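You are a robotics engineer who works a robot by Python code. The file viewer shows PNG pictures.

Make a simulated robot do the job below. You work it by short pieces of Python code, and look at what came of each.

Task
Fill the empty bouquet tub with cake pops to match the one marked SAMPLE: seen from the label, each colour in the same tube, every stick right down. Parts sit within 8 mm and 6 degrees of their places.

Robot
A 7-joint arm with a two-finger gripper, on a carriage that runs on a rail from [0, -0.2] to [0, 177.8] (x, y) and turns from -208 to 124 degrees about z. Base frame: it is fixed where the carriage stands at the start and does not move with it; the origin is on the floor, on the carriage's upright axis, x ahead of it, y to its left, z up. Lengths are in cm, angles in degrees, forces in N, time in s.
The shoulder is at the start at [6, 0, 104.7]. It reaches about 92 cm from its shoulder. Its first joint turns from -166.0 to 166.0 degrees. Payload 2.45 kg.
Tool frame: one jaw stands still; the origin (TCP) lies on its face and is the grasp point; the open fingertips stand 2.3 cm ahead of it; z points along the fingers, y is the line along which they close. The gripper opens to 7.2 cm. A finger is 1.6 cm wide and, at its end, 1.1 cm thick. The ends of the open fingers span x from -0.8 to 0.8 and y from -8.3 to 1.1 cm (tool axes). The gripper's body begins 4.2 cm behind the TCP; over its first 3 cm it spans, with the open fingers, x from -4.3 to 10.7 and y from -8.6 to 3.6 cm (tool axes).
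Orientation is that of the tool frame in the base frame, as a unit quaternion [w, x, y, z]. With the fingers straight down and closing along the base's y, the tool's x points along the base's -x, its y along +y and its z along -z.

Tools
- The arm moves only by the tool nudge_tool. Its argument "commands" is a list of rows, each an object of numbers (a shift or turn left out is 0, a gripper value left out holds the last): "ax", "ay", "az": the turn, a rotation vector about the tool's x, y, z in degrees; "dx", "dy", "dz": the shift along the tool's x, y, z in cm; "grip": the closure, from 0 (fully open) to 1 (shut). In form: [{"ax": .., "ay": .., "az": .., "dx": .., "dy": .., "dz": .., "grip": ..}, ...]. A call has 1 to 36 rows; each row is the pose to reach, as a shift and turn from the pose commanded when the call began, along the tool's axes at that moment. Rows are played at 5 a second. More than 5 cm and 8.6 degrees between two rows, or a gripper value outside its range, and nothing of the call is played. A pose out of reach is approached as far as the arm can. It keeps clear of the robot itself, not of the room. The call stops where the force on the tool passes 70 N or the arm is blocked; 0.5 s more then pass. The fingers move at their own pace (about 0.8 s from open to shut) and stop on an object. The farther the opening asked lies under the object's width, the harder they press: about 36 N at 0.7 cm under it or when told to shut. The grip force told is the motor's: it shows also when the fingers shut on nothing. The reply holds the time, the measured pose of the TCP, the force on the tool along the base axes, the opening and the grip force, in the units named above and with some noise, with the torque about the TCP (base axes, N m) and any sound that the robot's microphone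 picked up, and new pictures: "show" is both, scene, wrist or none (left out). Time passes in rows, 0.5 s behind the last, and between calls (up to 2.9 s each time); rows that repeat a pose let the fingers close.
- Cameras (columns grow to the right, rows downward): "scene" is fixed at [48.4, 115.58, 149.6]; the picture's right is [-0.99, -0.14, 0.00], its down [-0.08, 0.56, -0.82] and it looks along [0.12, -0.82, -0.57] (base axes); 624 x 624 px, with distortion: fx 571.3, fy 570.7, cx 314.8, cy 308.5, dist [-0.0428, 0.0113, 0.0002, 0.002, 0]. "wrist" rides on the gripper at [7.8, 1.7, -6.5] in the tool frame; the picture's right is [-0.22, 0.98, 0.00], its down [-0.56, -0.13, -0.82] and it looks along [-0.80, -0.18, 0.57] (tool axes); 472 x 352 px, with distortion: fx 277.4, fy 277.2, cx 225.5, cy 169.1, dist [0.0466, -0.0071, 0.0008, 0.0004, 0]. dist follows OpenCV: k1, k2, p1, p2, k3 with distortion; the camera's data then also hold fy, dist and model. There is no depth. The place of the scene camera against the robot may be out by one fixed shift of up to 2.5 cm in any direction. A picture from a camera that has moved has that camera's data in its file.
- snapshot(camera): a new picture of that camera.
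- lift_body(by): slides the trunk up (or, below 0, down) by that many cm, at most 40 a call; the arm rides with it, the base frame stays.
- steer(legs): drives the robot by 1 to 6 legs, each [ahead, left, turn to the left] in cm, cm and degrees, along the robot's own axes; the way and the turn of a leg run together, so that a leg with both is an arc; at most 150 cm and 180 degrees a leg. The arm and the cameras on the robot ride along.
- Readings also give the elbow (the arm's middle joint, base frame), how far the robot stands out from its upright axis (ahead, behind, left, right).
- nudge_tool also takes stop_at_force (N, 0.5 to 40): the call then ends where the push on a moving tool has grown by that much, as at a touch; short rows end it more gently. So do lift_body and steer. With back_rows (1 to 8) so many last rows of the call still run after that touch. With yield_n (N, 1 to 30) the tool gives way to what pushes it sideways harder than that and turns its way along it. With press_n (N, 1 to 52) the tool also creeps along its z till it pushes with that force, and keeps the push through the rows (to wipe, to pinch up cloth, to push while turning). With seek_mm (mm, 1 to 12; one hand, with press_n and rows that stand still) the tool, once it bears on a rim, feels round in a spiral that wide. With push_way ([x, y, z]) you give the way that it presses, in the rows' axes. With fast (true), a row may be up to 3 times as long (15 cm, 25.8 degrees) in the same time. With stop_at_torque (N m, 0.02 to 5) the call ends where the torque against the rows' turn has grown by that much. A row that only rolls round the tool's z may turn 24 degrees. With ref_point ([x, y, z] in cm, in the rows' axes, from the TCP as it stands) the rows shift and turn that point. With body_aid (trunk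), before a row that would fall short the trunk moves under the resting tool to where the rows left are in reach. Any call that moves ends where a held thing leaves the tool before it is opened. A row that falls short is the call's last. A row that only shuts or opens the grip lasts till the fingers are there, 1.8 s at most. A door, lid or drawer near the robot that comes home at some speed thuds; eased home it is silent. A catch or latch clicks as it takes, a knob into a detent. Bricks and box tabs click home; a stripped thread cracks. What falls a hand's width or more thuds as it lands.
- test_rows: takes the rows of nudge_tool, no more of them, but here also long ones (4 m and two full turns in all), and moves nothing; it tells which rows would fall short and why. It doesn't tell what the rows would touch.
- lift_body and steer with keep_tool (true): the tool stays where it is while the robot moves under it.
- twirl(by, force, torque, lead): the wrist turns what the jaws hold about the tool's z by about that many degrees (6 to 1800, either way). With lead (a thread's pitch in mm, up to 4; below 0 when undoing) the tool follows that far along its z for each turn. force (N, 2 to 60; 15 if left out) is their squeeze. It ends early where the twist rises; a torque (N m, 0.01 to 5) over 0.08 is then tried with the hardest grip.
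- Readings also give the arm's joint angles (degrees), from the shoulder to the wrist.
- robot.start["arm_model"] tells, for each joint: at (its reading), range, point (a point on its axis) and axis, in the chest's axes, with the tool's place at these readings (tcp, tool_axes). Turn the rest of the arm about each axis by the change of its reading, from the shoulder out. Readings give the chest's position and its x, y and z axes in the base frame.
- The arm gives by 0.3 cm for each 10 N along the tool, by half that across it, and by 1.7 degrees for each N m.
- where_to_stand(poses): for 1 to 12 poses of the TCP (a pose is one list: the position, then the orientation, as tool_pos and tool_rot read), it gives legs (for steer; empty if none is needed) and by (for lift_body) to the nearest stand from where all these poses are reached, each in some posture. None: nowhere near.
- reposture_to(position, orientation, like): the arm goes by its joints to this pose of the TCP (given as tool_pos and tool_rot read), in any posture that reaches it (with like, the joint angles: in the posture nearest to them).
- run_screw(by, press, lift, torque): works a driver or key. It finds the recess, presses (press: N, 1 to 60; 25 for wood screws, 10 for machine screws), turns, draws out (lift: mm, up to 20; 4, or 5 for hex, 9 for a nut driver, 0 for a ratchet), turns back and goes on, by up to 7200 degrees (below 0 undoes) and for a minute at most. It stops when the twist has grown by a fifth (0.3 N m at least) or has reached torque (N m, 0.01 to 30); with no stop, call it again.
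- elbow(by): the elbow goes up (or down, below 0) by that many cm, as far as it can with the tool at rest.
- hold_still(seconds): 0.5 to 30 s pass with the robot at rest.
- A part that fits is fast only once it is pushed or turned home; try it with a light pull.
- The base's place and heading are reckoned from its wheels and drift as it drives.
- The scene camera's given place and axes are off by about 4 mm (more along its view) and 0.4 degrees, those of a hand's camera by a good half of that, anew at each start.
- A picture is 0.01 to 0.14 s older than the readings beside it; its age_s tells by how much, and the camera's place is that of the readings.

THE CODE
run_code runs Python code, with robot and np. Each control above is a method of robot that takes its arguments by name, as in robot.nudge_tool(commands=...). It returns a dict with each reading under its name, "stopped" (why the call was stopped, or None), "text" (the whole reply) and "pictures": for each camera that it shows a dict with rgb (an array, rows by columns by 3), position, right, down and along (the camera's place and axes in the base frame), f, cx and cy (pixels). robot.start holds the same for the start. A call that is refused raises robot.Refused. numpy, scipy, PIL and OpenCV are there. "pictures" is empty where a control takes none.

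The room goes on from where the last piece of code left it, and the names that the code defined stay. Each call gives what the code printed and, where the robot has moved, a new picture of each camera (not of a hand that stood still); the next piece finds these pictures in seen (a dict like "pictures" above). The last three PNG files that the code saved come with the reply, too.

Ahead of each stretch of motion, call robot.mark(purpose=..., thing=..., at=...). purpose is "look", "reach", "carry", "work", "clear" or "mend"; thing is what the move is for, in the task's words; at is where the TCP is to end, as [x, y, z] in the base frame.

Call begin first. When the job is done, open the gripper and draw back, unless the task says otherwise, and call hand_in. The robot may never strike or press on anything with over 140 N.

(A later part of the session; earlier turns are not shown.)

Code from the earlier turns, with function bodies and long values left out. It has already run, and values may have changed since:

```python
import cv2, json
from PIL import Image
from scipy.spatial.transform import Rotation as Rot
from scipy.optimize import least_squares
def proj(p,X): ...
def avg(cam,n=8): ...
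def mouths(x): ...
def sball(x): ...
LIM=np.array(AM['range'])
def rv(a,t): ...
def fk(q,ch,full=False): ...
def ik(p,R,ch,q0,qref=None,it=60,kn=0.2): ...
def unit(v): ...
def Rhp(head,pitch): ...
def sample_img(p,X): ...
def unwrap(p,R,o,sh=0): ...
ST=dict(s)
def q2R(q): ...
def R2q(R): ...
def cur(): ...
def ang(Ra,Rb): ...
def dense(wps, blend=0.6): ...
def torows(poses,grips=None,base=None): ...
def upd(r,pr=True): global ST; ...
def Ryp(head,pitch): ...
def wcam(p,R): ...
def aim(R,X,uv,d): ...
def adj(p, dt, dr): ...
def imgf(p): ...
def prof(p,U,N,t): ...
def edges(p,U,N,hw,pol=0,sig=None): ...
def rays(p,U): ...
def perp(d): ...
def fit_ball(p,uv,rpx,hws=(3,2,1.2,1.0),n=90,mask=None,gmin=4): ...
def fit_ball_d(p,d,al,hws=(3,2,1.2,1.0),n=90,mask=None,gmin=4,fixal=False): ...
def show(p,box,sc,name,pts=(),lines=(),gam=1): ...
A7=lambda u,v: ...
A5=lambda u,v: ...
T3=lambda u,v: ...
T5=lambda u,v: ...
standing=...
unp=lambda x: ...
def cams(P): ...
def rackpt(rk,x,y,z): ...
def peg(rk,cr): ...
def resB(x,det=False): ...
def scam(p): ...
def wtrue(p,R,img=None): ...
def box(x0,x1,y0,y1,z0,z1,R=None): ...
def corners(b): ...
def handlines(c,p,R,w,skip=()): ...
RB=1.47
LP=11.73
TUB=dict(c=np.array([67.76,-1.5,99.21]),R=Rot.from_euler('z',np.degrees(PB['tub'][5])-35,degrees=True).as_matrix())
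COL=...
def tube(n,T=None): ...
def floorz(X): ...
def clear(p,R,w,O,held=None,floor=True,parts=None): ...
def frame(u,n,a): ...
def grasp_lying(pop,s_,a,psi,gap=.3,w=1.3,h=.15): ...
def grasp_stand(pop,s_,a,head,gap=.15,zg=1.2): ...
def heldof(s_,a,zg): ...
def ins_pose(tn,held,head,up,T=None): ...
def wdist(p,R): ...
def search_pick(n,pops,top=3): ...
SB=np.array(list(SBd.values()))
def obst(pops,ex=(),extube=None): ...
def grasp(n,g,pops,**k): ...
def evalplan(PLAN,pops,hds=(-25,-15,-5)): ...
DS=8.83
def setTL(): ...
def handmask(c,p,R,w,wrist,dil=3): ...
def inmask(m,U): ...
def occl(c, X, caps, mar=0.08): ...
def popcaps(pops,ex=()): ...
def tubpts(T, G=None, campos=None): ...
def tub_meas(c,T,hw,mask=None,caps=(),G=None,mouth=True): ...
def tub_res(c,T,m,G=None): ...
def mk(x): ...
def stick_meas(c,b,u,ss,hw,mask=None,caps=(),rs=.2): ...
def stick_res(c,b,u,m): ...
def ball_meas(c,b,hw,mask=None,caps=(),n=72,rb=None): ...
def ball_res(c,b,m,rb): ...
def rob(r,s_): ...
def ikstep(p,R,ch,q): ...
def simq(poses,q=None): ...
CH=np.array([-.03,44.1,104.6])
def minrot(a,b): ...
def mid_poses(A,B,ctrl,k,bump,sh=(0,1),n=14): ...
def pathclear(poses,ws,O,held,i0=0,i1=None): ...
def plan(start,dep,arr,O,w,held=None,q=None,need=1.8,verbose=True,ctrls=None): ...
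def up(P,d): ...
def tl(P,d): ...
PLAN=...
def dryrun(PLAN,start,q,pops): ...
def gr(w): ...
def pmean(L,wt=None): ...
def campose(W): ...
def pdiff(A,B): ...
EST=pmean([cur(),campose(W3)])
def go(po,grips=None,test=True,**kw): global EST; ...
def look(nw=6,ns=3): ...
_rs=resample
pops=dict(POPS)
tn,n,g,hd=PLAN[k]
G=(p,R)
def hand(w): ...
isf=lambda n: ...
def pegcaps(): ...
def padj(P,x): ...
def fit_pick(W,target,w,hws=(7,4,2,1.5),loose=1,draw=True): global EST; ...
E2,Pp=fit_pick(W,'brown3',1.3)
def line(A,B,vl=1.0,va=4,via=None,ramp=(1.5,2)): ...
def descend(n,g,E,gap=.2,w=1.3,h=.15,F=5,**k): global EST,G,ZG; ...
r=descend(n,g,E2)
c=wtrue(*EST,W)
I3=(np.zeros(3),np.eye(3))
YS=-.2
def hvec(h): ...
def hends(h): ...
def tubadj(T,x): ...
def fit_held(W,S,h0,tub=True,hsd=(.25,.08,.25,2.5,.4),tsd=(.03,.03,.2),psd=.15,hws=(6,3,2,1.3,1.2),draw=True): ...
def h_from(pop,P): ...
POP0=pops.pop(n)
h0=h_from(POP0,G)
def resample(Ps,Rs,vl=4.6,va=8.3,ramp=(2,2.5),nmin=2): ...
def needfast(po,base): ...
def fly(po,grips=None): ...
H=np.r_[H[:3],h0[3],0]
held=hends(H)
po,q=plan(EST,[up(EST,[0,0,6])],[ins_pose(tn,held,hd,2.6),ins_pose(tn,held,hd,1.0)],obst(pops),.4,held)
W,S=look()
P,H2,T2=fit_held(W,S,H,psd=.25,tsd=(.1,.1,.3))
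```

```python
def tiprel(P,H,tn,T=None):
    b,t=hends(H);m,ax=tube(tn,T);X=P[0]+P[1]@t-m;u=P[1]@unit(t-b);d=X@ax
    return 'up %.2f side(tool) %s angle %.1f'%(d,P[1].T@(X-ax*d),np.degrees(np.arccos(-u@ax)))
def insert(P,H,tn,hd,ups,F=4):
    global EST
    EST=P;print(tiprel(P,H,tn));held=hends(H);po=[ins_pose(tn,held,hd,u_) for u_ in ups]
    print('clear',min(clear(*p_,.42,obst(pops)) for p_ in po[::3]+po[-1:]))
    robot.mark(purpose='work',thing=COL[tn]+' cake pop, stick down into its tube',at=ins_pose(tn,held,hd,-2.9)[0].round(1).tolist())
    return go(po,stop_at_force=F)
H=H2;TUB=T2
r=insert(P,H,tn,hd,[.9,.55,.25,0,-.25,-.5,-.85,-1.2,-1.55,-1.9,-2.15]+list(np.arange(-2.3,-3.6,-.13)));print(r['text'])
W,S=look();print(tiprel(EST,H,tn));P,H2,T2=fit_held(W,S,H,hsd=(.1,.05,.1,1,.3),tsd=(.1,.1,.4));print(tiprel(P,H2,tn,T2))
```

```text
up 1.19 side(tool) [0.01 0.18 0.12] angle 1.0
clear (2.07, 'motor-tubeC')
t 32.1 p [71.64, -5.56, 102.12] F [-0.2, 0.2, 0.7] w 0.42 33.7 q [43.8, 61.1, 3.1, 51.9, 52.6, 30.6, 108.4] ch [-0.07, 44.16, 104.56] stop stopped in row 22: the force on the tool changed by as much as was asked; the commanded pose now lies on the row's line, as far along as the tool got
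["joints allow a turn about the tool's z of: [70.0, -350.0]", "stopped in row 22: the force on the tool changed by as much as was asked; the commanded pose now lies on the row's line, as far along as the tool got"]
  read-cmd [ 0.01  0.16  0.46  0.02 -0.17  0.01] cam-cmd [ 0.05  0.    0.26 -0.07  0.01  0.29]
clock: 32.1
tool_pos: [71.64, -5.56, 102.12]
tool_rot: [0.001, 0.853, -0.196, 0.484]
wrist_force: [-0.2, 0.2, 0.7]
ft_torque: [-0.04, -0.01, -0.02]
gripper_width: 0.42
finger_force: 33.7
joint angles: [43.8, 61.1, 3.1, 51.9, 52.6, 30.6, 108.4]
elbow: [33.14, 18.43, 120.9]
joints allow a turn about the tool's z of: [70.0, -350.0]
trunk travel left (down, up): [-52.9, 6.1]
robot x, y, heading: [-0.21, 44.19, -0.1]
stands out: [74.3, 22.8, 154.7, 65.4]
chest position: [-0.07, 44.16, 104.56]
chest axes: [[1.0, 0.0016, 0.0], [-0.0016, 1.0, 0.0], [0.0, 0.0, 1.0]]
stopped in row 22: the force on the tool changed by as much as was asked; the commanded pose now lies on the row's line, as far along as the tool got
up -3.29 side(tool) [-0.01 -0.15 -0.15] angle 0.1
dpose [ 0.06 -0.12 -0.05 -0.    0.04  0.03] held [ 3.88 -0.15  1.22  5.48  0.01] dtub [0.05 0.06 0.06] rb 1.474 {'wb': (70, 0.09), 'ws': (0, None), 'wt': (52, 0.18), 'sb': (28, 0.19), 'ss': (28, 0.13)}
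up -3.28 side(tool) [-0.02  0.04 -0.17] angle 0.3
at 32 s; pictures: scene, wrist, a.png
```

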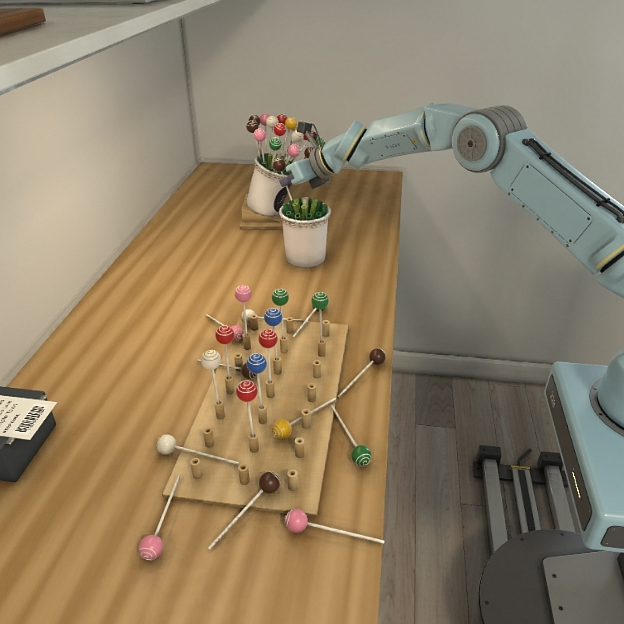

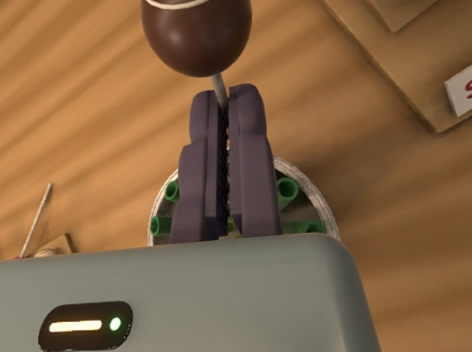

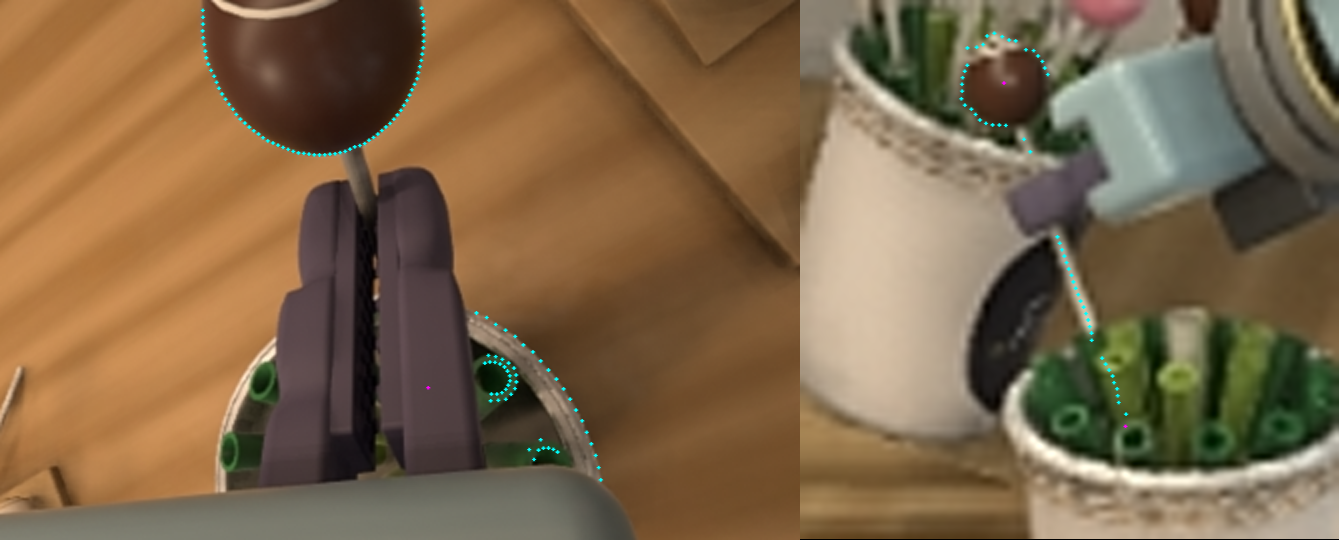

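```python
_hm=handmask
def handmask(c,p,R,w,wrist,dil=3):
    if not(wrist and w<.5):return _hm(c,p,R,w,wrist,dil)
    m=np.zeros((352,472),np.uint8);cv2.fillPoly(m,[np.array([[196,93],[214,90],[222,108],[229,108],[228,86],[252,83],[262,95],[267,135],[273,150],[283,234],[320,232],[345,245],[358,265],[382,352],[0,352],[0,259],[169,244],[172,215],[177,200],[179,152],[189,141],[190,105]])],1)
    return cv2.dilate(m,np.ones((2*dil+1,2*dil+1),np.uint8))>0
DS=8.5
def name(n): return n.rstrip('0123456789S')+' cake pop'
def placed(tn): m,ax=tube(tn);pops['@'+tn]=[m+ax*DS,m+ax*(DS-LP)]
def pre_poses(n,G,dx=1.0,hi=7):
    if n in standing:return [tl(G,[0,-.1,-7]),tl(G,[0,0,-3.2])]
    return [tl(G,[dx*1.4,0,-hi]),tl(G,[dx,0,-3.3])]
def release_plan(k,wo=1.1,back=5,arr=None,need=2.2,**kw):
    tn2,n2,g2,hd2=PLAN[k];p,R,zg=grasp(n2,g2,pops);G2=(p,R);O=obst(pops)
    A=tl(EST,[0,.3,0]);arr=arr or pre_poses(n2,G2,**kw)
    po,q=plan(A,[tl(A,[0,0,-back])],arr,O,1.3,None,need=need)
    ws=list(np.interp(np.arange(len(po)),[3,6],[wo,1.3]))
    print('open',clear(*A,wo,obst(pops,['@'+tn])),'retreat',pathclear(po,ws,obst(pops,['@'+tn]),None,0,4),'path',pathclear(po,ws,O,None,3,-3),'end',clear(*po[-1],1.3,O),'wd',wdist(*G2).round(1))
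    return A,po,ws,G2
def release_go(k,A,po,ws,G2,wo=1.1):
    global EST
    robot.mark(purpose='clear',thing=COL[tn]+' cake pop',at=po[3][0].round(1).tolist())
    first=[EST,A]+po[:3];rest=po[3:]
    if len(po)+2<=36:
        robot.mark(purpose='reach',thing=name(PLAN[k][1]),at=G2[0].round(1).tolist()) if False else None
    return first,rest
EST=P;placed(tn);k=1
A,po,ws,G2=release_plan(k)
print(np.array([p for p,R in po])[::2].T)
```

```text
plan [0, 0, -2.5] 0 [0, 0, 10] clear (3.37, 'm0-redS1', 16) rows 23 q [-28.  65.  -6.  51. -13.  54. 100.] mar 49 dq 9 e 0.01 min|q6| 28
open (2.31, 'motor-tubeC') retreat (3.56, 'motor-tubei215', 0) path (3.33, 'm0-redS1', 16) end (1.57, 'f0-pink3') wd 69.8
[[ 70.35  67.81  68.38  68.97  69.57  70.17  70.76  71.33  71.89  72.43  73.1   74.11]
 [ -5.74  -0.39   7.93  16.58  25.32  34.05  42.65  51.06  59.21  67.06  74.3   74.63]
 [102.73 106.11 108.21 109.47 109.8  109.17 107.61 105.2  102.01  98.15  93.36  90.07]]
at 32 s; pictures: none, as the robot has not moved
```

```python
def release(wo=1.1,back=4.5,dy=.3,dx=0):
    po=[EST,tl(EST,[0,dy,-.25]),tl(EST,[dx*.3,dy+.03,-1.5]),tl(EST,[dx*.75,dy+.03,-3.3]),tl(EST,[dx,dy+.03,-back])]
    print('release clear',min(clear(*P_,wo,obst(pops,['@'+tn])) for P_ in po))
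    robot.mark(purpose='clear',thing=COL[tn]+' cake pop',at=po[-1][0].round(1).tolist())
    return go(po,[gr(wo)]*len(po))
def reach(k_,arr=None,need=2.2,dep=(),w=1.3,minc=1.0,dry=False,ctrls=None,**kw):
    global k,tn,n,g,hd,G,W,S
    tn2,n2,g2,hd2=PLAN[k_];p,R,zg=grasp(n2,g2,pops);G2=(p,R);O=obst(pops)
    po,q=plan(EST,list(dep),arr or pre_poses(n2,G2,**kw),O,w,None,need=need,ctrls=ctrls);c=pathclear(po,[w]*len(po),O,None,0,-2)
    print('path',c,'end',clear(*po[-1],w,O),'wd',wdist(*G2).round(1))
    if dry:return po
    assert c[0]>minc
    k=k_;tn,n,g,hd=PLAN[k];G=G2
    robot.mark(purpose='reach',thing=name(n),at=p.round(1).tolist())
    fly(po,[gr(w)]*len(po));W,S=look()
release();reach(1)
E2,Pp=fit_pick(W,n,1.3)
def tubview(S,nm='b.png'):
    show(S,(255,125,360,275),6,nm,[proj(S,[v[0] for k_,v in pops.items() if k_[0]=='@'])])
tubview(S)
```

```text
release clear (2.29, 'motor-tubeC')
t 33.8 p [67.93, -5.38, 104.19] F [0.6, -0.2, -0.3] w 1.09 0.1 q [48.2, 54.3, 7.9, 62.9, 56.3, 28.1, 101.4] ch [-0.06, 44.15, 104.56] stop None
["joints allow a turn about the tool's z of: [80.0, -360.0]"]
  read-cmd [ 0.03 -0.17 -0.11  0.05 -0.13 -0.17] cam-cmd [ 0.06 -0.17 -0.21 -0.09  0.05  0.04]
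plan [0, 1, -1] 0 [0, 0, 10] clear (3.15, 'f0-@o320', 0) rows 21 q [-28.  65.  -6.  51. -13.  54. 100.] mar 49 dq 8 e 0.01 min|q6| 28
path (3.48, 'm1-redS1', 14) end (1.57, 'f0-pink3') wd 69.8
t 38.4 p [74.22, 75.23, 90.21] F [-0.9, -0.3, -0.3] w 1.3 0.0 q [-28.3, 65.5, -7.4, 50.0, -12.4, 54.9, 99.5] ch [-0.07, 44.16, 104.57] stop None
["joints allow a turn about the tool's z of: [100.0, -290.0]"]
  read-cmd [ 0.11  0.6   0.14  0.12 -0.09 -0.28] cam-cmd [ 0.15  0.4   0.18 -0.13 -0.14 -0.1 ]
dpose [-0.    0.01 -0.12 -0.12 -0.04 -0.03]
pink3 [-0.01 -0.07  0.02 -0.01 -0.06 -0.  ] n 48 3 med 0.14 0.07 r 0.183
at 38 s; pictures: scene, wrist, a.png, b.png
```

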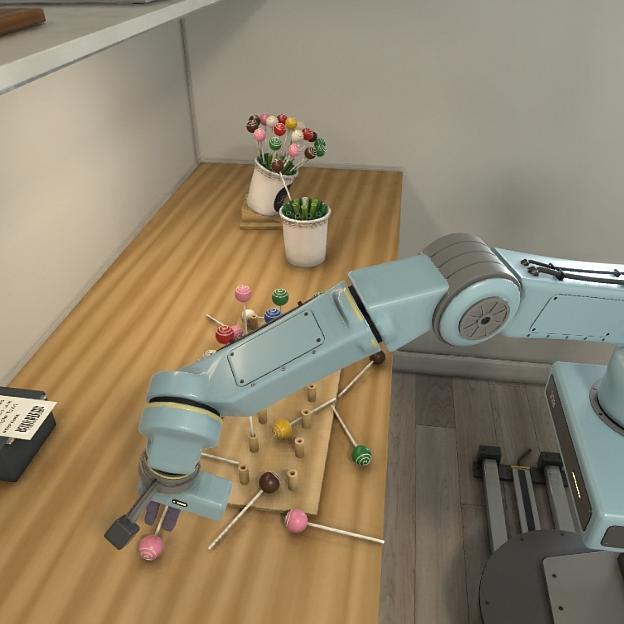

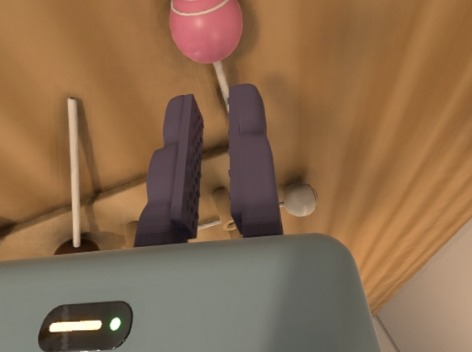

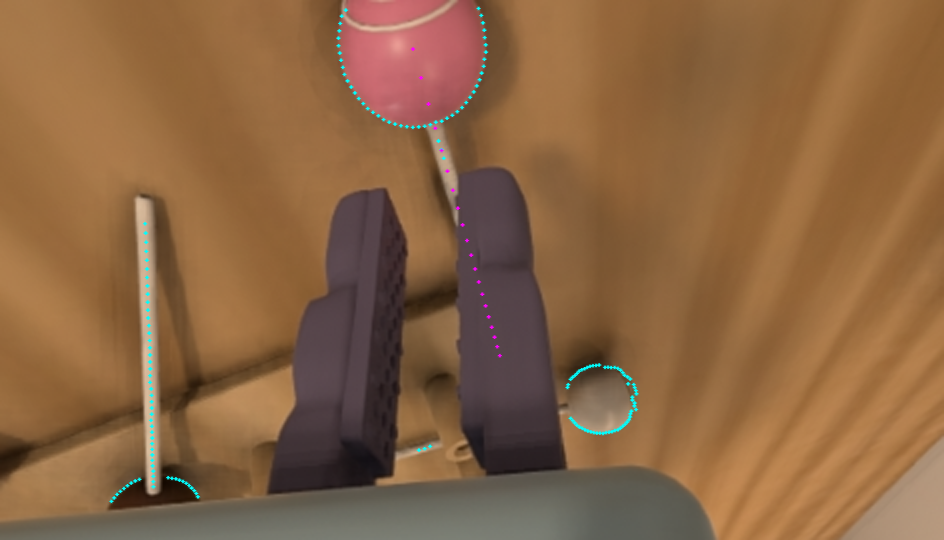

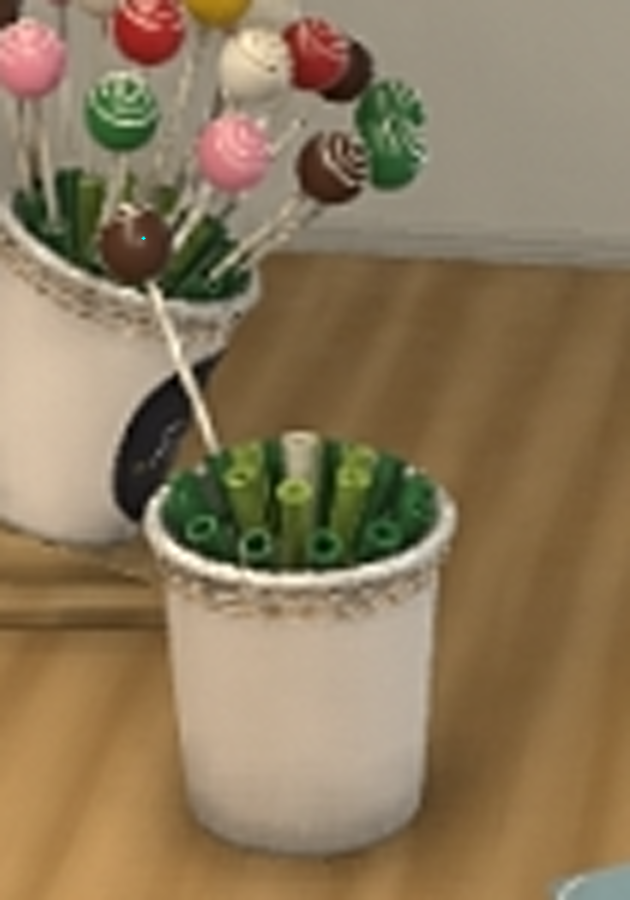

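```python
def pick(E2,Pp,**kw):
    global W,S,H,POP0,EST
    pops.update(Pp);r=descend(n,g,E2,**kw);W,S=look(6,1)
    h0=h_from(pops[n],G);print('h0',h0)
    if r['stopped'] or not .3<ST['gripper_width']<.55: print('CHECK');return
    POP0=pops.pop(n);P,H,_=fit_held(W,None,h0,tub=False,hsd=(.25,.15,.25,.7,.3))
def carry(dep=None,arrup=2.6,dry=False,minc=.8,need=1.8,ctrls=None,arr=None):
    global W,S,P,H2,T2
    held=hends(H);dep=dep or [up(EST,[0,0,4.5 if n in standing else 6])];O=obst(pops)
    po,q=plan(EST,dep,arr or [ins_pose(tn,held,hd,arrup),ins_pose(tn,held,hd,.9)],O,.4,held,need=need,ctrls=ctrls)
    c=pathclear(po,[.42]*len(po),O,held,2,-2);print('path',c,'start',pathclear(po,[.42]*len(po),O,held,0,3),'end',pathclear(po,[.42]*len(po),obst(pops,extube=tn),held,-3))
    if dry:return po
    assert c[0]>minc
    robot.mark(purpose='carry',thing=name(n),at=ins_pose(tn,held,hd,-3.3)[0].round(1).tolist())
    fly(po);W,S=look()
    P,H2,T2=fit_held(W,S,H,psd=.2,tsd=(.05,.05,.2));print(tiprel(P,H2,tn,T2))
pick(E2,Pp);po=carry(dry=True);print(np.array([p for p,R in po])[::2].T)
```

```text
zg 1.67 d [ 1.41  0.19 -3.2 ] others (3.22, 'body-brown4_s') own (0.19, 'f0-pink3_s')
t 41.0 p [75.11, 73.73, 87.24] F [0.0, -0.9, -0.9] w 0.34 33.4 q [-26.4, 68.5, -6.5, 48.8, -11.3, 52.9, 98.4] ch [-0.07, 44.16, 104.57] stop None
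["joints allow a turn about the tool's z of: [100.0, -290.0]"]
  read-cmd [ 0.07 -0.    0.35  0.47  0.39 -0.19] cam-cmd [ 0.17 -0.08  0.3   0.17  0.4  -0.2 ]
h0 [ 3.3  -0.2   1.67 -0.    0.  ]
dpose [ 0.  0.  0. -0. -0.  0.] held [ 3.42 -0.15  1.76 -0.05 -0.04] dtub [0. 0. 0.] rb 1.47 {'wb': (75, 0.09), 'ws': (3, 0.58)}
plan [0, 0, -1] 0 [-6, 0, 11] clear (1.84, 'held-whiteS', 3) rows 22 q [ 40.  59.   6.  52.  44.  17. 110.] mar 47 dq 8 e 0.01 min|q6| 17
path (1.82, 'held-whiteS', 4) start (2.06, 'held-peg26', 0) end (0.96, 'held-tub', -1)
[[ 75.12  74.19  72.42  71.02  70.08  69.68  69.9   70.76  72.25  74.28  75.74]
 [ 73.7   70.38  63.06  55.31  47.13  38.58  29.78  20.89  12.12   3.64  -2.55]
 [ 88.67  95.52 100.34 104.56 108.04 110.6  112.09 112.41 111.57 109.66 106.82]]
at 41 s; pictures: scene, wrist, a.png
```

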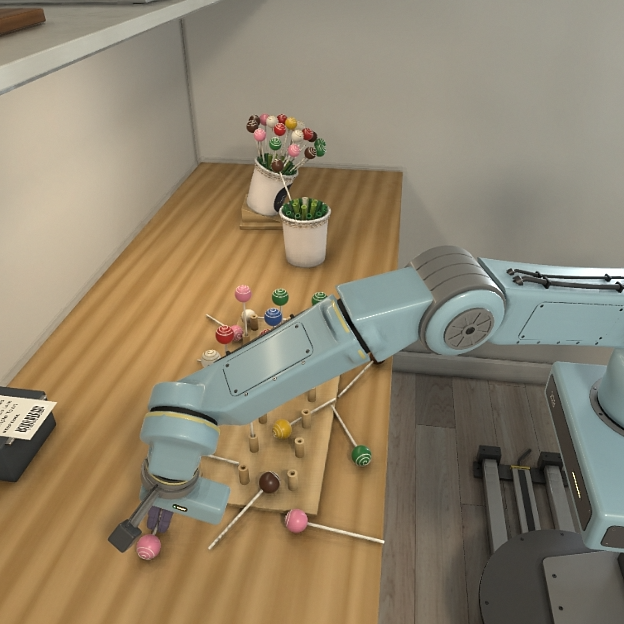

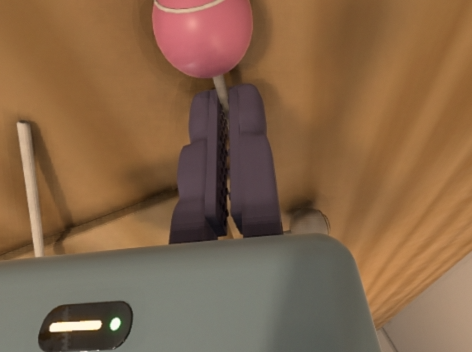

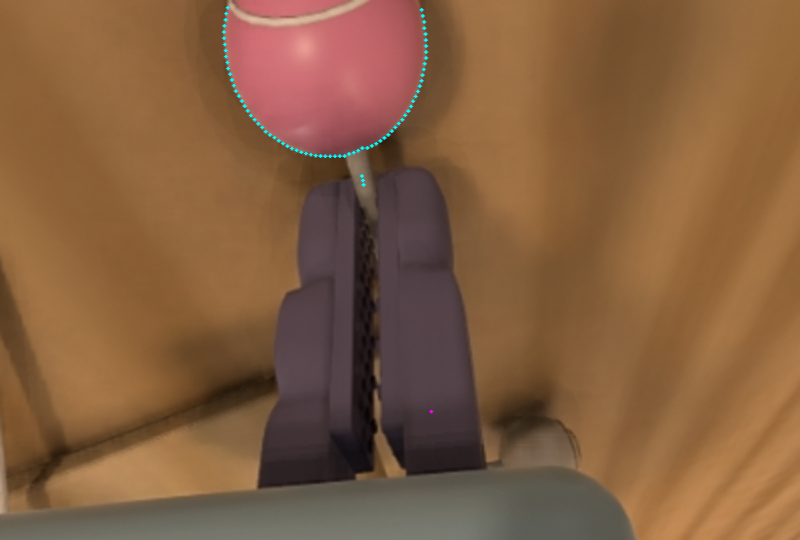

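```python
carry(dep=[up(EST,[0,0,10])],need=2.5,arrup=3.2)
```

```text
plan [0, 1, -1] 0 [0, 0, 10] clear (2.62, 'f1-@o320', 20) rows 22 q [ 39.  59.   5.  52.  46.  18. 109.] mar 45 dq 7 e 0.00 min|q6| 18
path (2.95, 'held-whiteS', 5) start (2.06, 'held-peg26', 0) end (0.96, 'held-tub', -1)
t 45.9 p [75.4, -2.88, 105.87] F [0.8, 0.0, -1.0] w 0.34 33.0 q [39.2, 59.2, 4.8, 51.1, 45.7, 18.6, 109.6] ch [-0.06, 44.15, 104.57] stop None
["joints allow a turn about the tool's z of: [80.0, -360.0]"]
  read-cmd [-0.01 -0.18 -0.14  0.28 -0.    0.04] cam-cmd [ 0.   -0.29 -0.39  0.12  0.19  0.26]
dpose [-0.01 -0.1  -0.05 -0.06  0.04  0.1 ] held [ 3.38 -0.16  2.08 -3.44  0.06] dtub [-0.01  0.01 -0.08] rb 1.466 {'wb': (73, 0.14), 'ws': (1, 0.65), 'wt': (55, 0.18), 'sb': (36, 0.28), 'ss': (18, 0.03)}
up 0.70 side(tool) [-0.    0.23 -0.21] angle 3.5
at 46 s; pictures: scene, wrist, a.png
```

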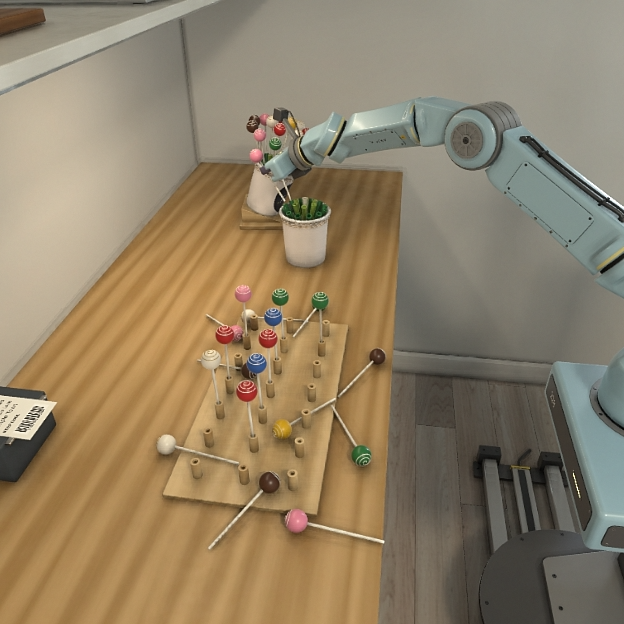

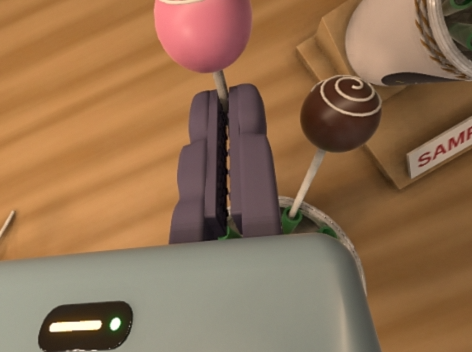

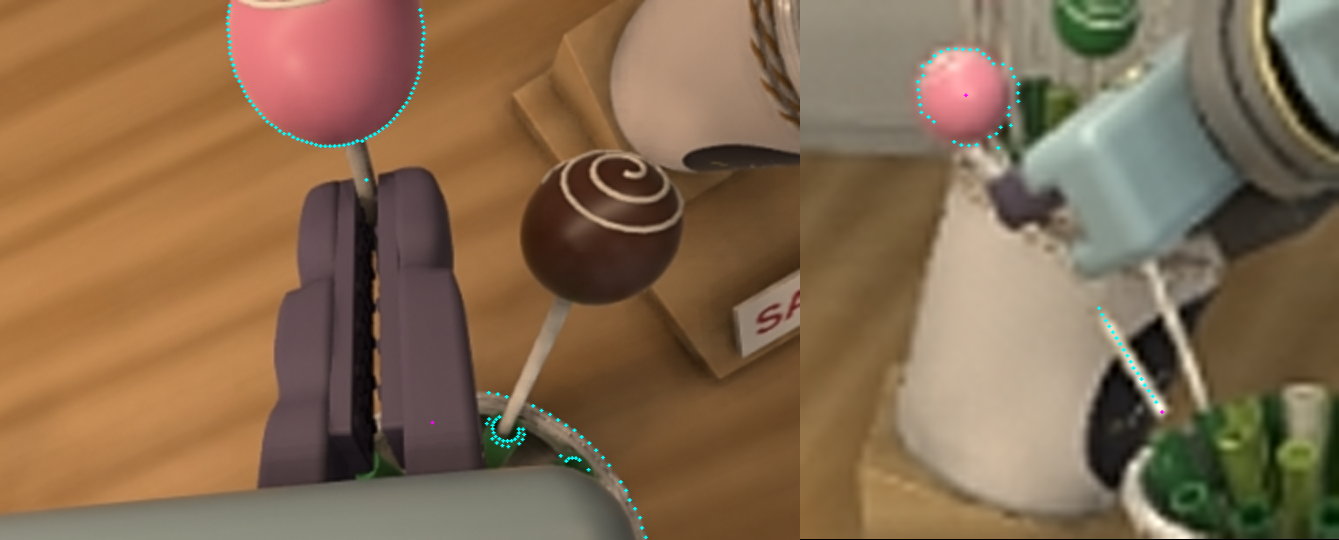

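```python
_fh=fit_held
import inspect
def seat(ups=None,F=4):
    global H,TUB,W,S,P,H2,T2,EST,SMAX
    H=H2;TUB=T2
    r=insert(P,H,tn,hd,ups or [.6,.5,.25,0,-.3,-.65,-1.05,-1.5,-1.95,-2.35,-2.7,-2.92]+list(np.arange(-3.08,-3.9,-.13)),F)
    W,S=look();print(tiprel(EST,H,tn));SMAX=8.0
    P,H2,T2=fit_held(W,S,H,hsd=(.1,.05,.1,1,.3),tsd=(.05,.05,.2));SMAX=99;print(tiprel(P,H2,tn,T2));EST=P
_sm=stick_meas;SMAX=99
def stick_meas(c,b,u,ss,*a,**k_):
    ss=ss[ss<SMAX]
    if len(ss)==0:return dict(E=np.zeros((0,2)),D=np.zeros((0,3)),s=np.zeros(0),r=np.zeros(0))
    return _sm(c,b,u,ss,*a,**k_)
seat()
```

```text
up 0.70 side(tool) [-0.    0.23 -0.21] angle 3.5
clear (1.01, 'motor-tubeC')
t 50.0 p [73.37, -2.11, 102.43] F [-0.9, -0.3, 0.4] w 0.34 33.1 q [54.8, 61.7, 37.1, 64.2, 48.4, -2.6, 93.1] ch [-0.07, 44.16, 104.57] stop stopped in row 18: the force on the tool changed by as much as was asked; the commanded pose now lies on the row's line, as far along as the tool got
["joints allow a turn about the tool's z of: [130.0, -360.0]", "stopped in row 18: the force on the tool changed by as much as was asked; the commanded pose now lies on the row's line, as far along as the tool got"]
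  read-cmd [ 0.37  0.15  0.59 -0.14 -0.25 -0.2 ] cam-cmd [ 0.2   0.01  0.48 -0.3  -0.09 -0.11]
up -3.26 side(tool) [ 0.   -0.1  -0.01] angle 0.2
dpose [-0.02 -0.07 -0.04 -0.06  0.09  0.02] held [ 3.36 -0.18  2.12 -3.41  0.07] dtub [0.04 0.02 0.03] rb 1.474 {'wb': (73, 0.14), 'ws': (1, 0.67), 'wt': (110, 0.15), 'sb': (39, 0.1), 'ss': (0, None)}
up -3.33 side(tool) [-0.   -0.    0.02] angle 0.3
at 50 s; pictures: scene, wrist, a.png
```

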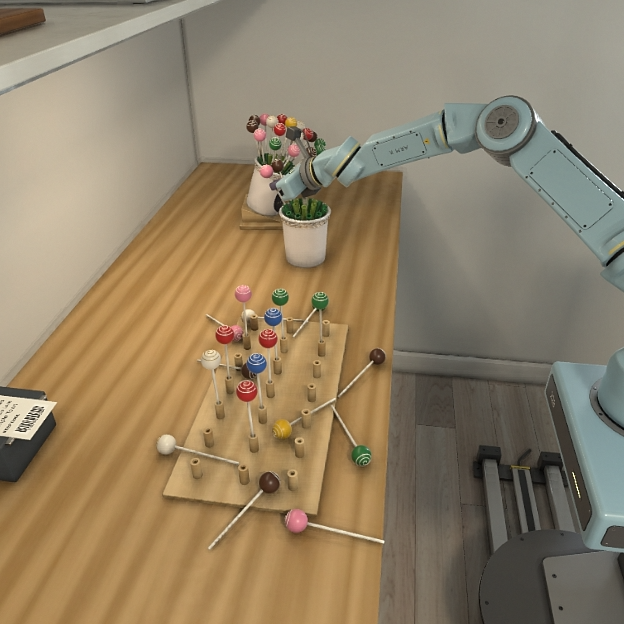

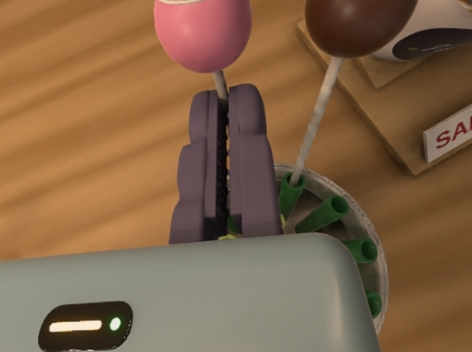

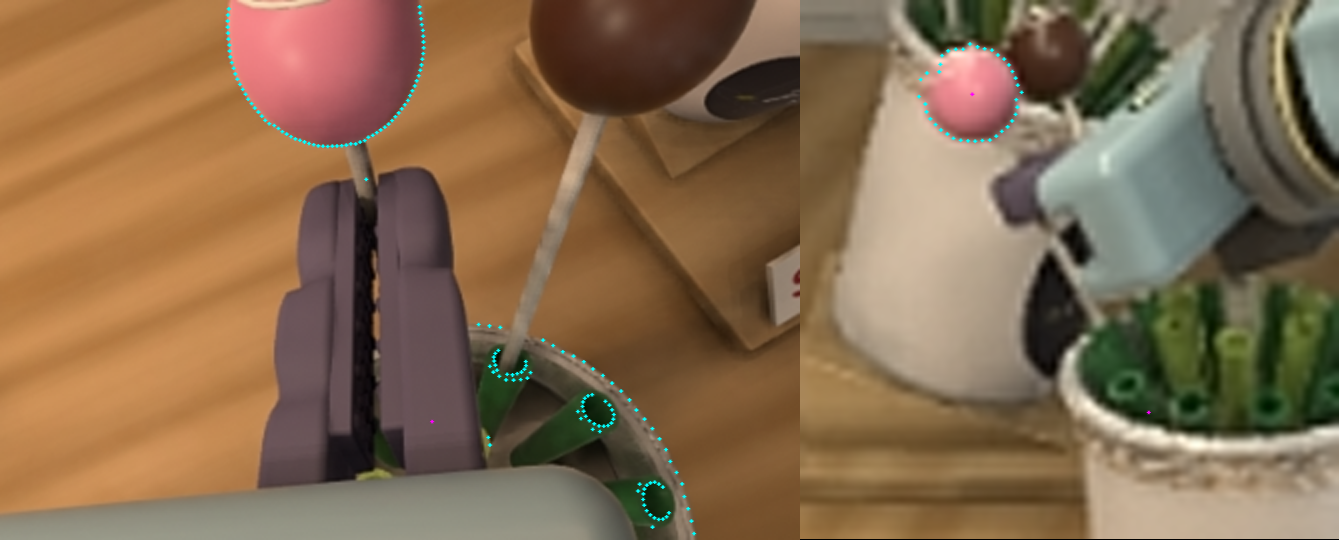

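```python
placed(tn);DS=8.35
def plan(start,dep,arr,O,w,held=None,q=None,need=1.8,verbose=True,ctrls=None):
    A=dep[-1] if dep else start;B=arr[0];cands=[];need=min(need,clear(*A,w,O,held)[0]-.15,clear(*B,w,O,held)[0]-.15)
    for ctrl in ctrls or([0,0,0],[0,0,-1],[0,.8,0],[0,0,-2.5],[0,1.6,0],[0,-.8,0],[0,1,-1],[0,-1,-1],[0,2,-.7]):
        for k in(0,1,-1):
            mp,tw=mid_poses(A,B,np.array(ctrl,float),k,[0,0,3])
            if tw>np.radians(330):continue
            Q,e=simq(resample(*dense([start]+dep[:-1]+mp+arr[1:],0),ramp=(.5,.5)),q);mar=np.minimum(Q[1:]-LIM[:,0],LIM[:,1]-Q[1:]).min();dq=np.abs(np.diff(Q,axis=0))
            cands.append((len(Q)+max(0,12-mar)*1.5+e*20+np.maximum(0,dq.max(1)-14).sum()*.25+abs(Q[-1,2])*.04+max(0,18-Q[3:,5].min())*.3,ctrl,k))
    cands.sort(key=lambda x:x[0]);res_=[]
    for cost,ctrl,k in cands[:3]:
        if res_ and cost>min(r[0] for r in res_)+.5:break
        for bump in([0,0,0],[0,0,3],[-3,0,3],[0,0,6],[-5,0,6],[0,0,10],[-8,0,3],[-6,0,11]):
            mp,tw=mid_poses(A,B,np.array(ctrl,float),k,bump,n=20);c=pathclear(mp,[w]*len(mp),O,held)
            res_.append((cost+np.linalg.norm(bump)*.25+max(0,need-c[0])*30,ctrl,k,bump,c,mp))
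            if c[0]>=need:break
    _,ctrl,k,bump,c,mp=min(res_,key=lambda x:x[0])
    po=resample(*dense([start]+dep[:-1]+(mp if dep else mp[1:])+arr[1:],.35));Q,e=simq(po,q)
    if verbose:print('plan',ctrl,k,bump,'clear',c,'rows',len(po),'q',Q[-1].round(),'mar %.0f dq %.0f e %.2f min q6 %.0f'%(np.minimum(Q-LIM[:,0],LIM[:,1]-Q).min(),np.abs(np.diff(Q,axis=0)).max(),e,Q[:,5].min()))
    return po,Q[-1]
po=[tl(EST,[0,.3,-z]) for z in(.25,1.5,3.3,4.5)];Q,e=simq(po);print(Q,[clear(*p_,1.1,obst(pops,['@'+tn])) for p_ in po])
po=[tl(EST,[z*.4,.3,-z]) for z in(.25,1.5,3.3,4.5)];Q2,e=simq(po);print(Q2,[clear(*p_,1.1,obst(pops)) for p_ in po])
for h_ in(0,20,35,50):
    p,R,zg=grasp('greenS1',(4.2,5,h_),pops);print(h_,clear(p,R,1.3,obst(pops,['greenS1'])));plan(po[-1],[],pre_poses('greenS1',(p,R)),obst(pops),1.3,None,Q2[-1])
```

```text
[[54.8  61.7  37.1  64.2  48.4  -2.6  93.1 ]
 [55.22 61.69 37.29 64.4  48.1  -2.37 92.84]
 [57.84 60.77 40.79 67.97 47.43 -4.8  92.72]
 [61.31 59.52 45.   72.73 46.48 -7.79 93.06]
 [63.45 58.69 47.34 75.69 45.84 -9.48 93.56]] [(1.49, 'motor-tubeC'), (2.03, 'f0-@o320_s'), (3.12, 'f0-@o320_s'), (3.94, 'f0-@o320')]
[[54.8  61.7  37.1  64.2  48.4  -2.6  93.1 ]
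 [55.01 61.57 36.91 64.24 48.23 -2.12 92.9 ]
 [56.61 60.   38.6  67.03 48.17 -3.31 93.06]
 [58.75 57.74 40.61 70.74 48.18 -4.66 93.43]
 [60.08 56.22 41.72 73.02 48.22 -5.34 93.76]] [(0.19, 'f0-@o350_s'), (0.94, 'f0-@o350'), (1.89, 'f0-@o350'), (2.89, 'f0-@o350')]
0 (2.21, 'motor-brown2')
plan [0, 0.8, 0] 0 [0, 0, 0] clear (2.89, 'f0-@o350', 0) rows 12 q [ 76. 106.  80. 139.  13. -75. 101.] mar 3 dq 15 e 0.01 min q6 -76
20 (2.63, 'motor-brown2')
plan [0, 0, -1] 0 [0, 0, 0] clear (2.89, 'f0-@o350', 0) rows 12 q [ 84. 101.  79. 131.   6. -33.  88.] mar 12 dq 10 e 0.01 min q6 -33
35 (3.43, 'motor-peg00')
plan [0, 0, -1] 0 [0, 0, 0] clear (2.89, 'f0-@o350', 0) rows 12 q [ 85.  98.  79. 122.  17.  -4.  63.] mar 20 dq 9 e 0.01 min q6 -5
50 (2.01, 'motor-peg00')
plan [0, 0, -1] 0 [0, 0, 0] clear (2.89, 'f0-@o350', 0) rows 13 q [ 79.  86.  70. 110.  25.  27.  45.] mar 32 dq 7 e 0.01 min q6 -5
at 50 s; pictures: none, as the robot has not moved
```

```python
release()
def ikq(P_,q3=0,seeds=None):
    best=None
    for q5,q7 in seeds or((-20,120),(50,90),(120,10),(-40,-100),(-90,40),(0,0)):
        q=np.array([20,50,q3,80,q5,50,q7],float);q,e=ik(*P_,CH,q,it=40)
        for j in range(8):
            qr=q.copy();qr[2]=q3;q,e=ik(*P_,CH,q,qr,20,.6)
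        if e<.05 and q[5]>0 and (best is None or abs(q[2]-q3)<abs(best[2]-q3)-1):best=q
    return best
def jpath(q1,n=30):
    q0=np.array(ST['joint angles']);L=[fk(q0+(q1-q0)*t,CH) for t in np.linspace(0,1,n)];return L
for h_ in(20,35):
  for back in(3.5,6):
    p,R,zg=grasp('greenS1',(4.2,5,h_),pops);PR=tl((p,R),[0,0,-back]);q1=ikq(PR,5);L=jpath(q1);O=obst(pops)
    print(h_,back,q1.round(),[clear(*x,1.1,O)[0] for x in L[::2]]);print(np.array([x[0] for x in L[::4]]).T)
```

```text
release clear (1.29, 'motor-tubeC')
t 51.7 p [69.25, -1.09, 104.35] F [1.1, -0.5, -0.6] w 1.07 0.1 q [63.7, 58.5, 47.6, 75.9, 45.8, -9.7, 93.8] ch [-0.06, 44.16, 104.57] stop None
["joints allow a turn about the tool's z of: [130.0, -360.0]"]
  read-cmd [-0.08  0.05  0.09  0.04 -0.16 -0.13] cam-cmd [-0.16  0.08  0.04  0.05  0.04 -0.04]
20 3.5 [ 33.  51.   5. 132. 101.  98. -34.] [3.64, 1.86, 3.24, 6.8, 6.62, 4.84, 2.47, 1.58, 1.98, 0.1, -0.41, -0.3, -0.39, 0.11, 1.4]
[[ 69.23  69.34  67.41  64.57  61.74  59.36  57.4   55.43]
 [ -1.16   8.75  17.73  25.06  30.34  33.42  34.34  33.32]
 [104.51  98.    93.66  91.41  90.79  91.12  91.81  92.55]]
20 6 [ 36.  50.   5. 135.  97. 100. -37.] [3.64, 1.77, 3.0, 6.8, 6.65, 4.99, 2.93, 2.39, 2.0, -0.13, 0.28, 0.36, 1.21, 2.38, 3.35]
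[[ 69.23  68.97  66.65  63.41  60.22  57.54  55.34  53.15]
 [ -1.16   8.59  17.41  24.61  29.77  32.75  33.58  32.48]
 [104.51  97.87  93.43  91.18  90.63  91.1   91.95  92.82]]
35 3.5 [ 38.  52.   6. 122.  82.  92. -23.] [3.64, 1.93, 1.89, 4.92, 7.19, 5.9, 4.63, 3.04, 2.39, 2.06, 1.71, 0.48, 0.66, 1.17, 1.73]
[[ 69.23  69.21  67.49  64.86  62.04  59.51  57.49  55.89]
 [ -1.16   7.07  14.67  21.17  26.26  29.76  31.64  31.92]
 [104.51  98.49  94.13  91.5   90.42  90.51  91.31  92.43]]
35 6 [ 41.  51.   6. 124.  79.  93. -24.] [3.64, 1.8, 1.49, 4.55, 7.07, 5.23, 4.0, 3.36, 1.74, 1.24, 1.32, 1.98, 2.86, 3.41, 3.98]
[[ 69.23  68.86  66.81  63.87  60.75  57.96  55.71  53.9 ]
 [ -1.16   6.74  14.04  20.28  25.16  28.53  30.3   30.51]
 [104.51  98.46  94.05  91.39  90.33  90.49  91.41  92.69]]
at 52 s; pictures: scene, wrist
```

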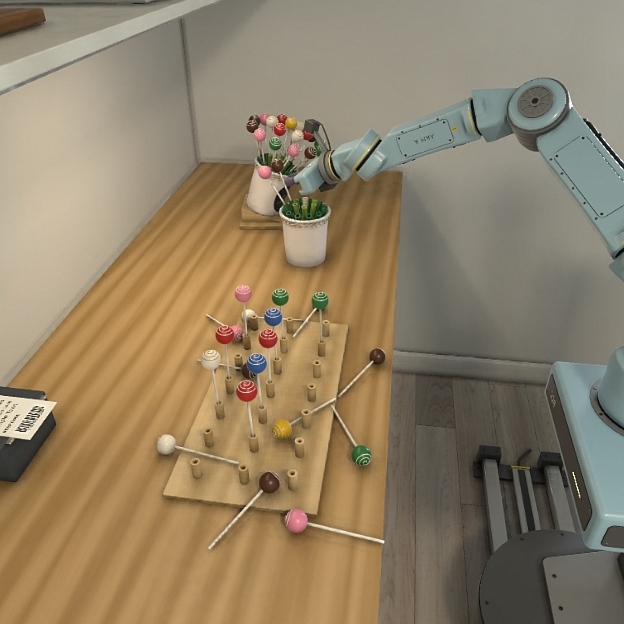

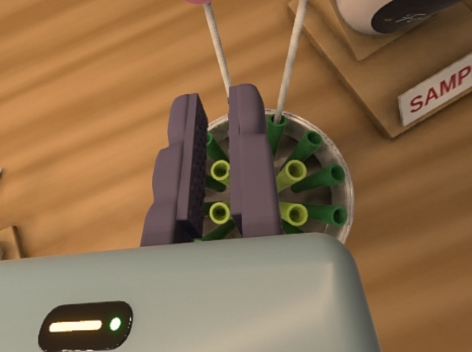

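```python
def elb(q): return fk(q,CH,True)[2][3]
q0=np.array(ST['joint angles']);q1=ikq(EST,0);print(q1,elb(q0),elb(q1),ST['elbow'])
by=float(elb(q1)[2]-elb(q0)[2])-.2;print(by)
robot.mark(purpose='reach',thing='green cake pop',at=EST[0].round(1).tolist())
r=upd(robot.elbow(by=round(by,1)));print(ST['elbow'],pdiff(cur(),EST));EST=pmean([EST,cur()])
for h_ in(20,35):
    PLAN[2]=('o290','greenS1',(4.2,8,h_),-12);po=reach(2,dry=True)
```

```text
[ 39.55  49.88   0.02  75.94 112.22  22.81  41.4 ] [ 24.44  13.12 123.61] [ 31.81  22.77 127.83] [24.84, 13.08, 123.51]
4.022730615714511
t 53.0 p [69.24, -1.1, 104.37] F [0.5, -0.4, 0.3] w 1.07 0.1 q [59.8, 55.5, 38.7, 75.8, 10.6, -6.6, 133.7] ch [-0.07, 44.17, 104.56] stop None
['out of reach, approached as far as the arm can: row 1']
[25.62, 15.09, 125.09] [-0.01 -0.    0.06  0.11 -0.13 -0.01]
plan [0, 0.8, 0] 0 [0, 0, 0] clear (3.03, 'f0-tubei95', 3) rows 12 q [ 80.  86.  70. 131. -10. -37. 117.] mar 12 dq 11 e 0.01 min q6 -37
path (3.04, 'f0-tubei95', 1) end (1.79, 'f0-greenS1_s') wd 40.0
plan [0, 0, -1] 0 [0, 0, 0] clear (2.66, 'f0-tubei95', 3) rows 12 q [ 83.  92.  76. 122. -21.  -6. 106.] mar 23 dq 9 e 0.01 min q6 -7
path (2.75, 'f0-tubei95', 1) end (1.79, 'f0-greenS1_s') wd 44.0
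at 53 s; pictures: scene, wrist
```

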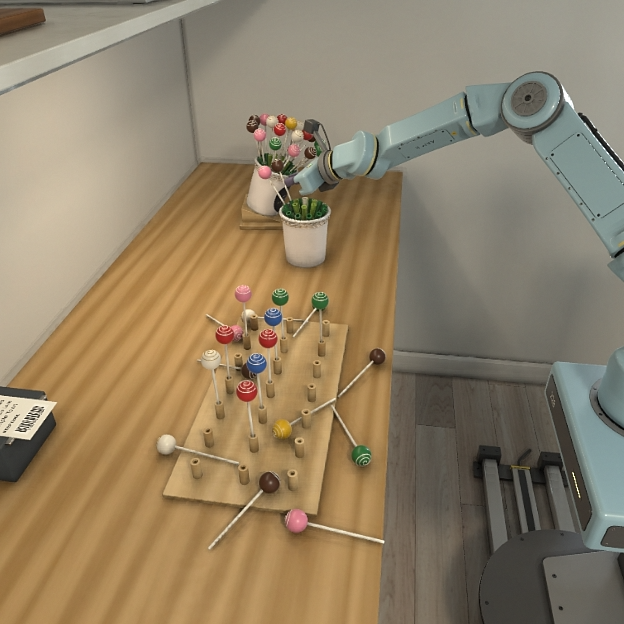

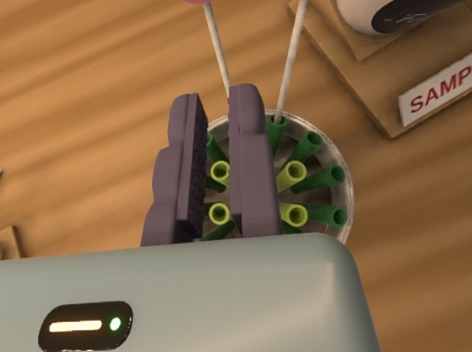

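```python
PLAN[2]=('o290','greenS1',(4.2,8,30),-12);p,R,zg=grasp('greenS1',PLAN[2][2],pops);O=obst(pops)
for back,u_,pit in((7,5,0),(7,8,0),(7,11,0),(9,8,0),(9,12,0),(7,8,15)):
    PR=up(tl((p,R),[0,0,-back]),[0,0,u_]);PR=(PR[0],PR[1]@rv([0,1,0],-np.radians(pit)));q1=ikq(PR,5);L=jpath(q1)
    print(back,u_,PR[0],q1.round(),[clear(*x,1.1,O)[0] for x in L[::2]],clear(*L[2],1.1,O),'minz',min(x[0][2] for x in L).round(1))
```

```text
7 5 [52.31 30.37 98.57] [ 41.  41.   5. 130.  86.  88. -18.] [3.61, 1.0, 0.24, 3.83, 6.8, 3.94, 2.84, 3.77, 3.27, 3.23, 3.9, 3.33, 2.97, 3.24, 4.13] (1.0, 'f0-tubei35') minz 91.8
7 8 [ 52.31  30.37 101.57] [ 41.  36.   5. 130.  85.  86. -13.] [3.61, 1.32, 0.63, 3.61, 7.28, 5.43, 4.53, 4.99, 5.03, 4.29, 3.25, 3.03, 3.28, 3.97, 5.05] (1.32, 'f0-tubei35') minz 93.6
7 11 [ 52.31  30.37 104.57] [ 41.  32.   5. 130.  85.  84.  -8.] [3.61, 1.66, 0.86, 3.44, 7.07, 6.98, 6.27, 6.5, 6.3, 4.34, 3.51, 3.8, 4.32, 5.32, 6.86] (1.66, 'f0-tubei35') minz 95.3
9 8 [ 50.61  29.39 101.9 ] [ 43.  35.   5. 132.  82.  87. -13.] [3.61, 1.27, 0.36, 3.27, 6.91, 5.48, 4.71, 5.07, 5.75, 5.65, 4.89, 4.79, 5.05, 5.84, 6.92] (1.27, 'f0-tubei35') minz 93.6
9 12 [ 50.61  29.39 105.9 ] [ 43.  29.   5. 131.  82.  85.  -6.] [3.61, 1.76, 0.86, 3.02, 6.5, 7.59, 7.02, 7.18, 7.48, 5.88, 5.37, 5.81, 6.44, 7.52, 9.13] (1.76, 'f0-tubei35') minz 95.9
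7 8 [ 52.31  30.37 101.57] [ 39.  30.   5. 129.  86.  65.   5.] [3.61, 2.02, 1.13, 2.67, 5.7, 8.27, 6.92, 6.57, 6.97, 6.36, 4.68, 3.82, 3.87, 4.49, 5.35] (2.02, 'f0-tubei35') minz 95.7
at 53 s; pictures: none, as the robot has not moved
```

```python
G2=(p,R)
for hh in(30,45):
  p,R,zg=grasp('greenS1',(4.2,8,hh),pops)
  for ctrl in([0,0,-2.5],[0,1.6,-2],[0,3,-2],[0,3,0]):
    plan(EST,[],pre_poses('greenS1',(p,R)),O,1.3,None,ctrls=[ctrl])
p,R=G2
for mid in ([60,8,109],[57,12,108]):
  M=(np.array(mid,float),Rhp(5,25));po=resample(*dense([EST,tl(EST,[1,0,-2]),M],.35));Q,e=simq(po);print(Q[-1].round(),len(po),pathclear(po,[1.1]*len(po),O,None))
  for back,u_ in((6,0),(6,3),(7,6)):
    PR=up(tl((p,R),[0,0,-back]),[0,0,u_]);q1=ikq(PR,5);L=[fk(Q[-1]+(q1-Q[-1])*t,CH) for t in np.linspace(0,1,15)]
    print('  ',back,u_,q1.round(),[clear(*x,1.1,O)[0] for x in L])
```

```text
plan [0, 0, -2.5] 0 [0, 0, 0] clear (2.5, 'f0-tubei95', 3) rows 14 q [ 83.  91.  75. 126. -13. -15. 105.] mar 19 dq 9 e 0.01 min q6 -15
plan [0, 1.6, -2] 0 [0, 0, 0] clear (2.66, 'f0-tubei95', 3) rows 14 q [ 84.  92.  76. 126.  -5. -15.  95.] mar 19 dq 11 e 0.01 min q6 -15
plan [0, 3, -2] 0 [0, 0, 0] clear (2.76, 'f0-tubei95', 2) rows 15 q [ 84.  93.  77. 126.  -1. -15.  90.] mar 19 dq 15 e 0.01 min q6 -15
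plan [0, 3, 0] 0 [0, 0, 0] clear (3.08, 'f1-tubeC', 1) rows 15 q [ 83.  92.  76. 126.  -7. -15.  97.] mar 20 dq 21 e 0.01 min q6 -15
plan [0, 0, -2.5] 0 [0, 0, 0] clear (2.42, 'f0-tubei95', 3) rows 14 q [ 82.  92.  78. 115.  -8.  13.  82.] mar 26 dq 9 e 0.01 min q6 -7
plan [0, 1.6, -2] 0 [0, 0, 0] clear (2.58, 'f0-tubei95', 3) rows 14 q [ 82.  92.  77. 115.  -5.  13.  80.] mar 26 dq 10 e 0.01 min q6 -7
plan [0, 3, -2] 0 [0, 0, 0] clear (2.75, 'f0-tubei95', 2) rows 15 q [ 82.  91.  77. 115.  -2.  13.  77.] mar 27 dq 12 e 0.01 min q6 -7
plan [0, 3, 0] 0 [0, 0, 0] clear (3.05, 'f1-tubei95', 3) rows 15 q [ 83.  93.  78. 115. -12.  14.  86.] mar 25 dq 18 e 0.01 min q6 -7
[ 85.  56.  69.  97.  -5.   8. 122.] 6 (4.52, 'f0-@o350', 0)
   6 0 [ 39.  49.   5. 128.  87.  90. -25.] [11.52, 10.65, 12.66, 9.57, 7.79, 5.79, 5.17, 4.89, 4.59, 4.62, 4.56, 4.17, 3.72, 3.56, 3.96]
   6 3 [ 39.  44.   5. 129.  87.  88. -21.] [11.52, 10.79, 12.77, 10.11, 7.87, 5.75, 4.96, 4.61, 4.27, 4.08, 3.8, 3.33, 2.82, 2.71, 3.32]
   7 6 [ 41.  39.   5. 130.  86.  87. -16.] [11.52, 10.9, 12.82, 10.7, 8.31, 6.23, 5.39, 4.93, 4.49, 4.27, 4.07, 3.84, 3.77, 4.08, 4.88]
[ 89.  54.  71. 108.  -3.  -1. 127.] 7 (4.54, 'f0-@o350', 0)
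   6 0 [ 39.  49.   5. 128.  87.  90. -25.] [13.92, 13.98, 11.91, 9.4, 7.65, 6.66, 5.28, 4.28, 3.89, 4.15, 4.65, 5.2, 4.64, 3.95, 3.96]
   6 3 [ 39.  44.   5. 129.  87.  88. -21.] [13.92, 14.06, 12.22, 9.47, 7.67, 7.19, 6.07, 5.2, 4.91, 5.27, 5.81, 4.85, 3.77, 3.07, 3.32]
   7 6 [ 41.  39.   5. 130.  86.  87. -16.] [13.92, 14.12, 12.59, 9.81, 8.06, 7.53, 6.96, 6.21, 5.98, 6.42, 5.95, 5.16, 4.48, 4.36, 4.88]
at 53 s; pictures: none, as the robot has not moved
```

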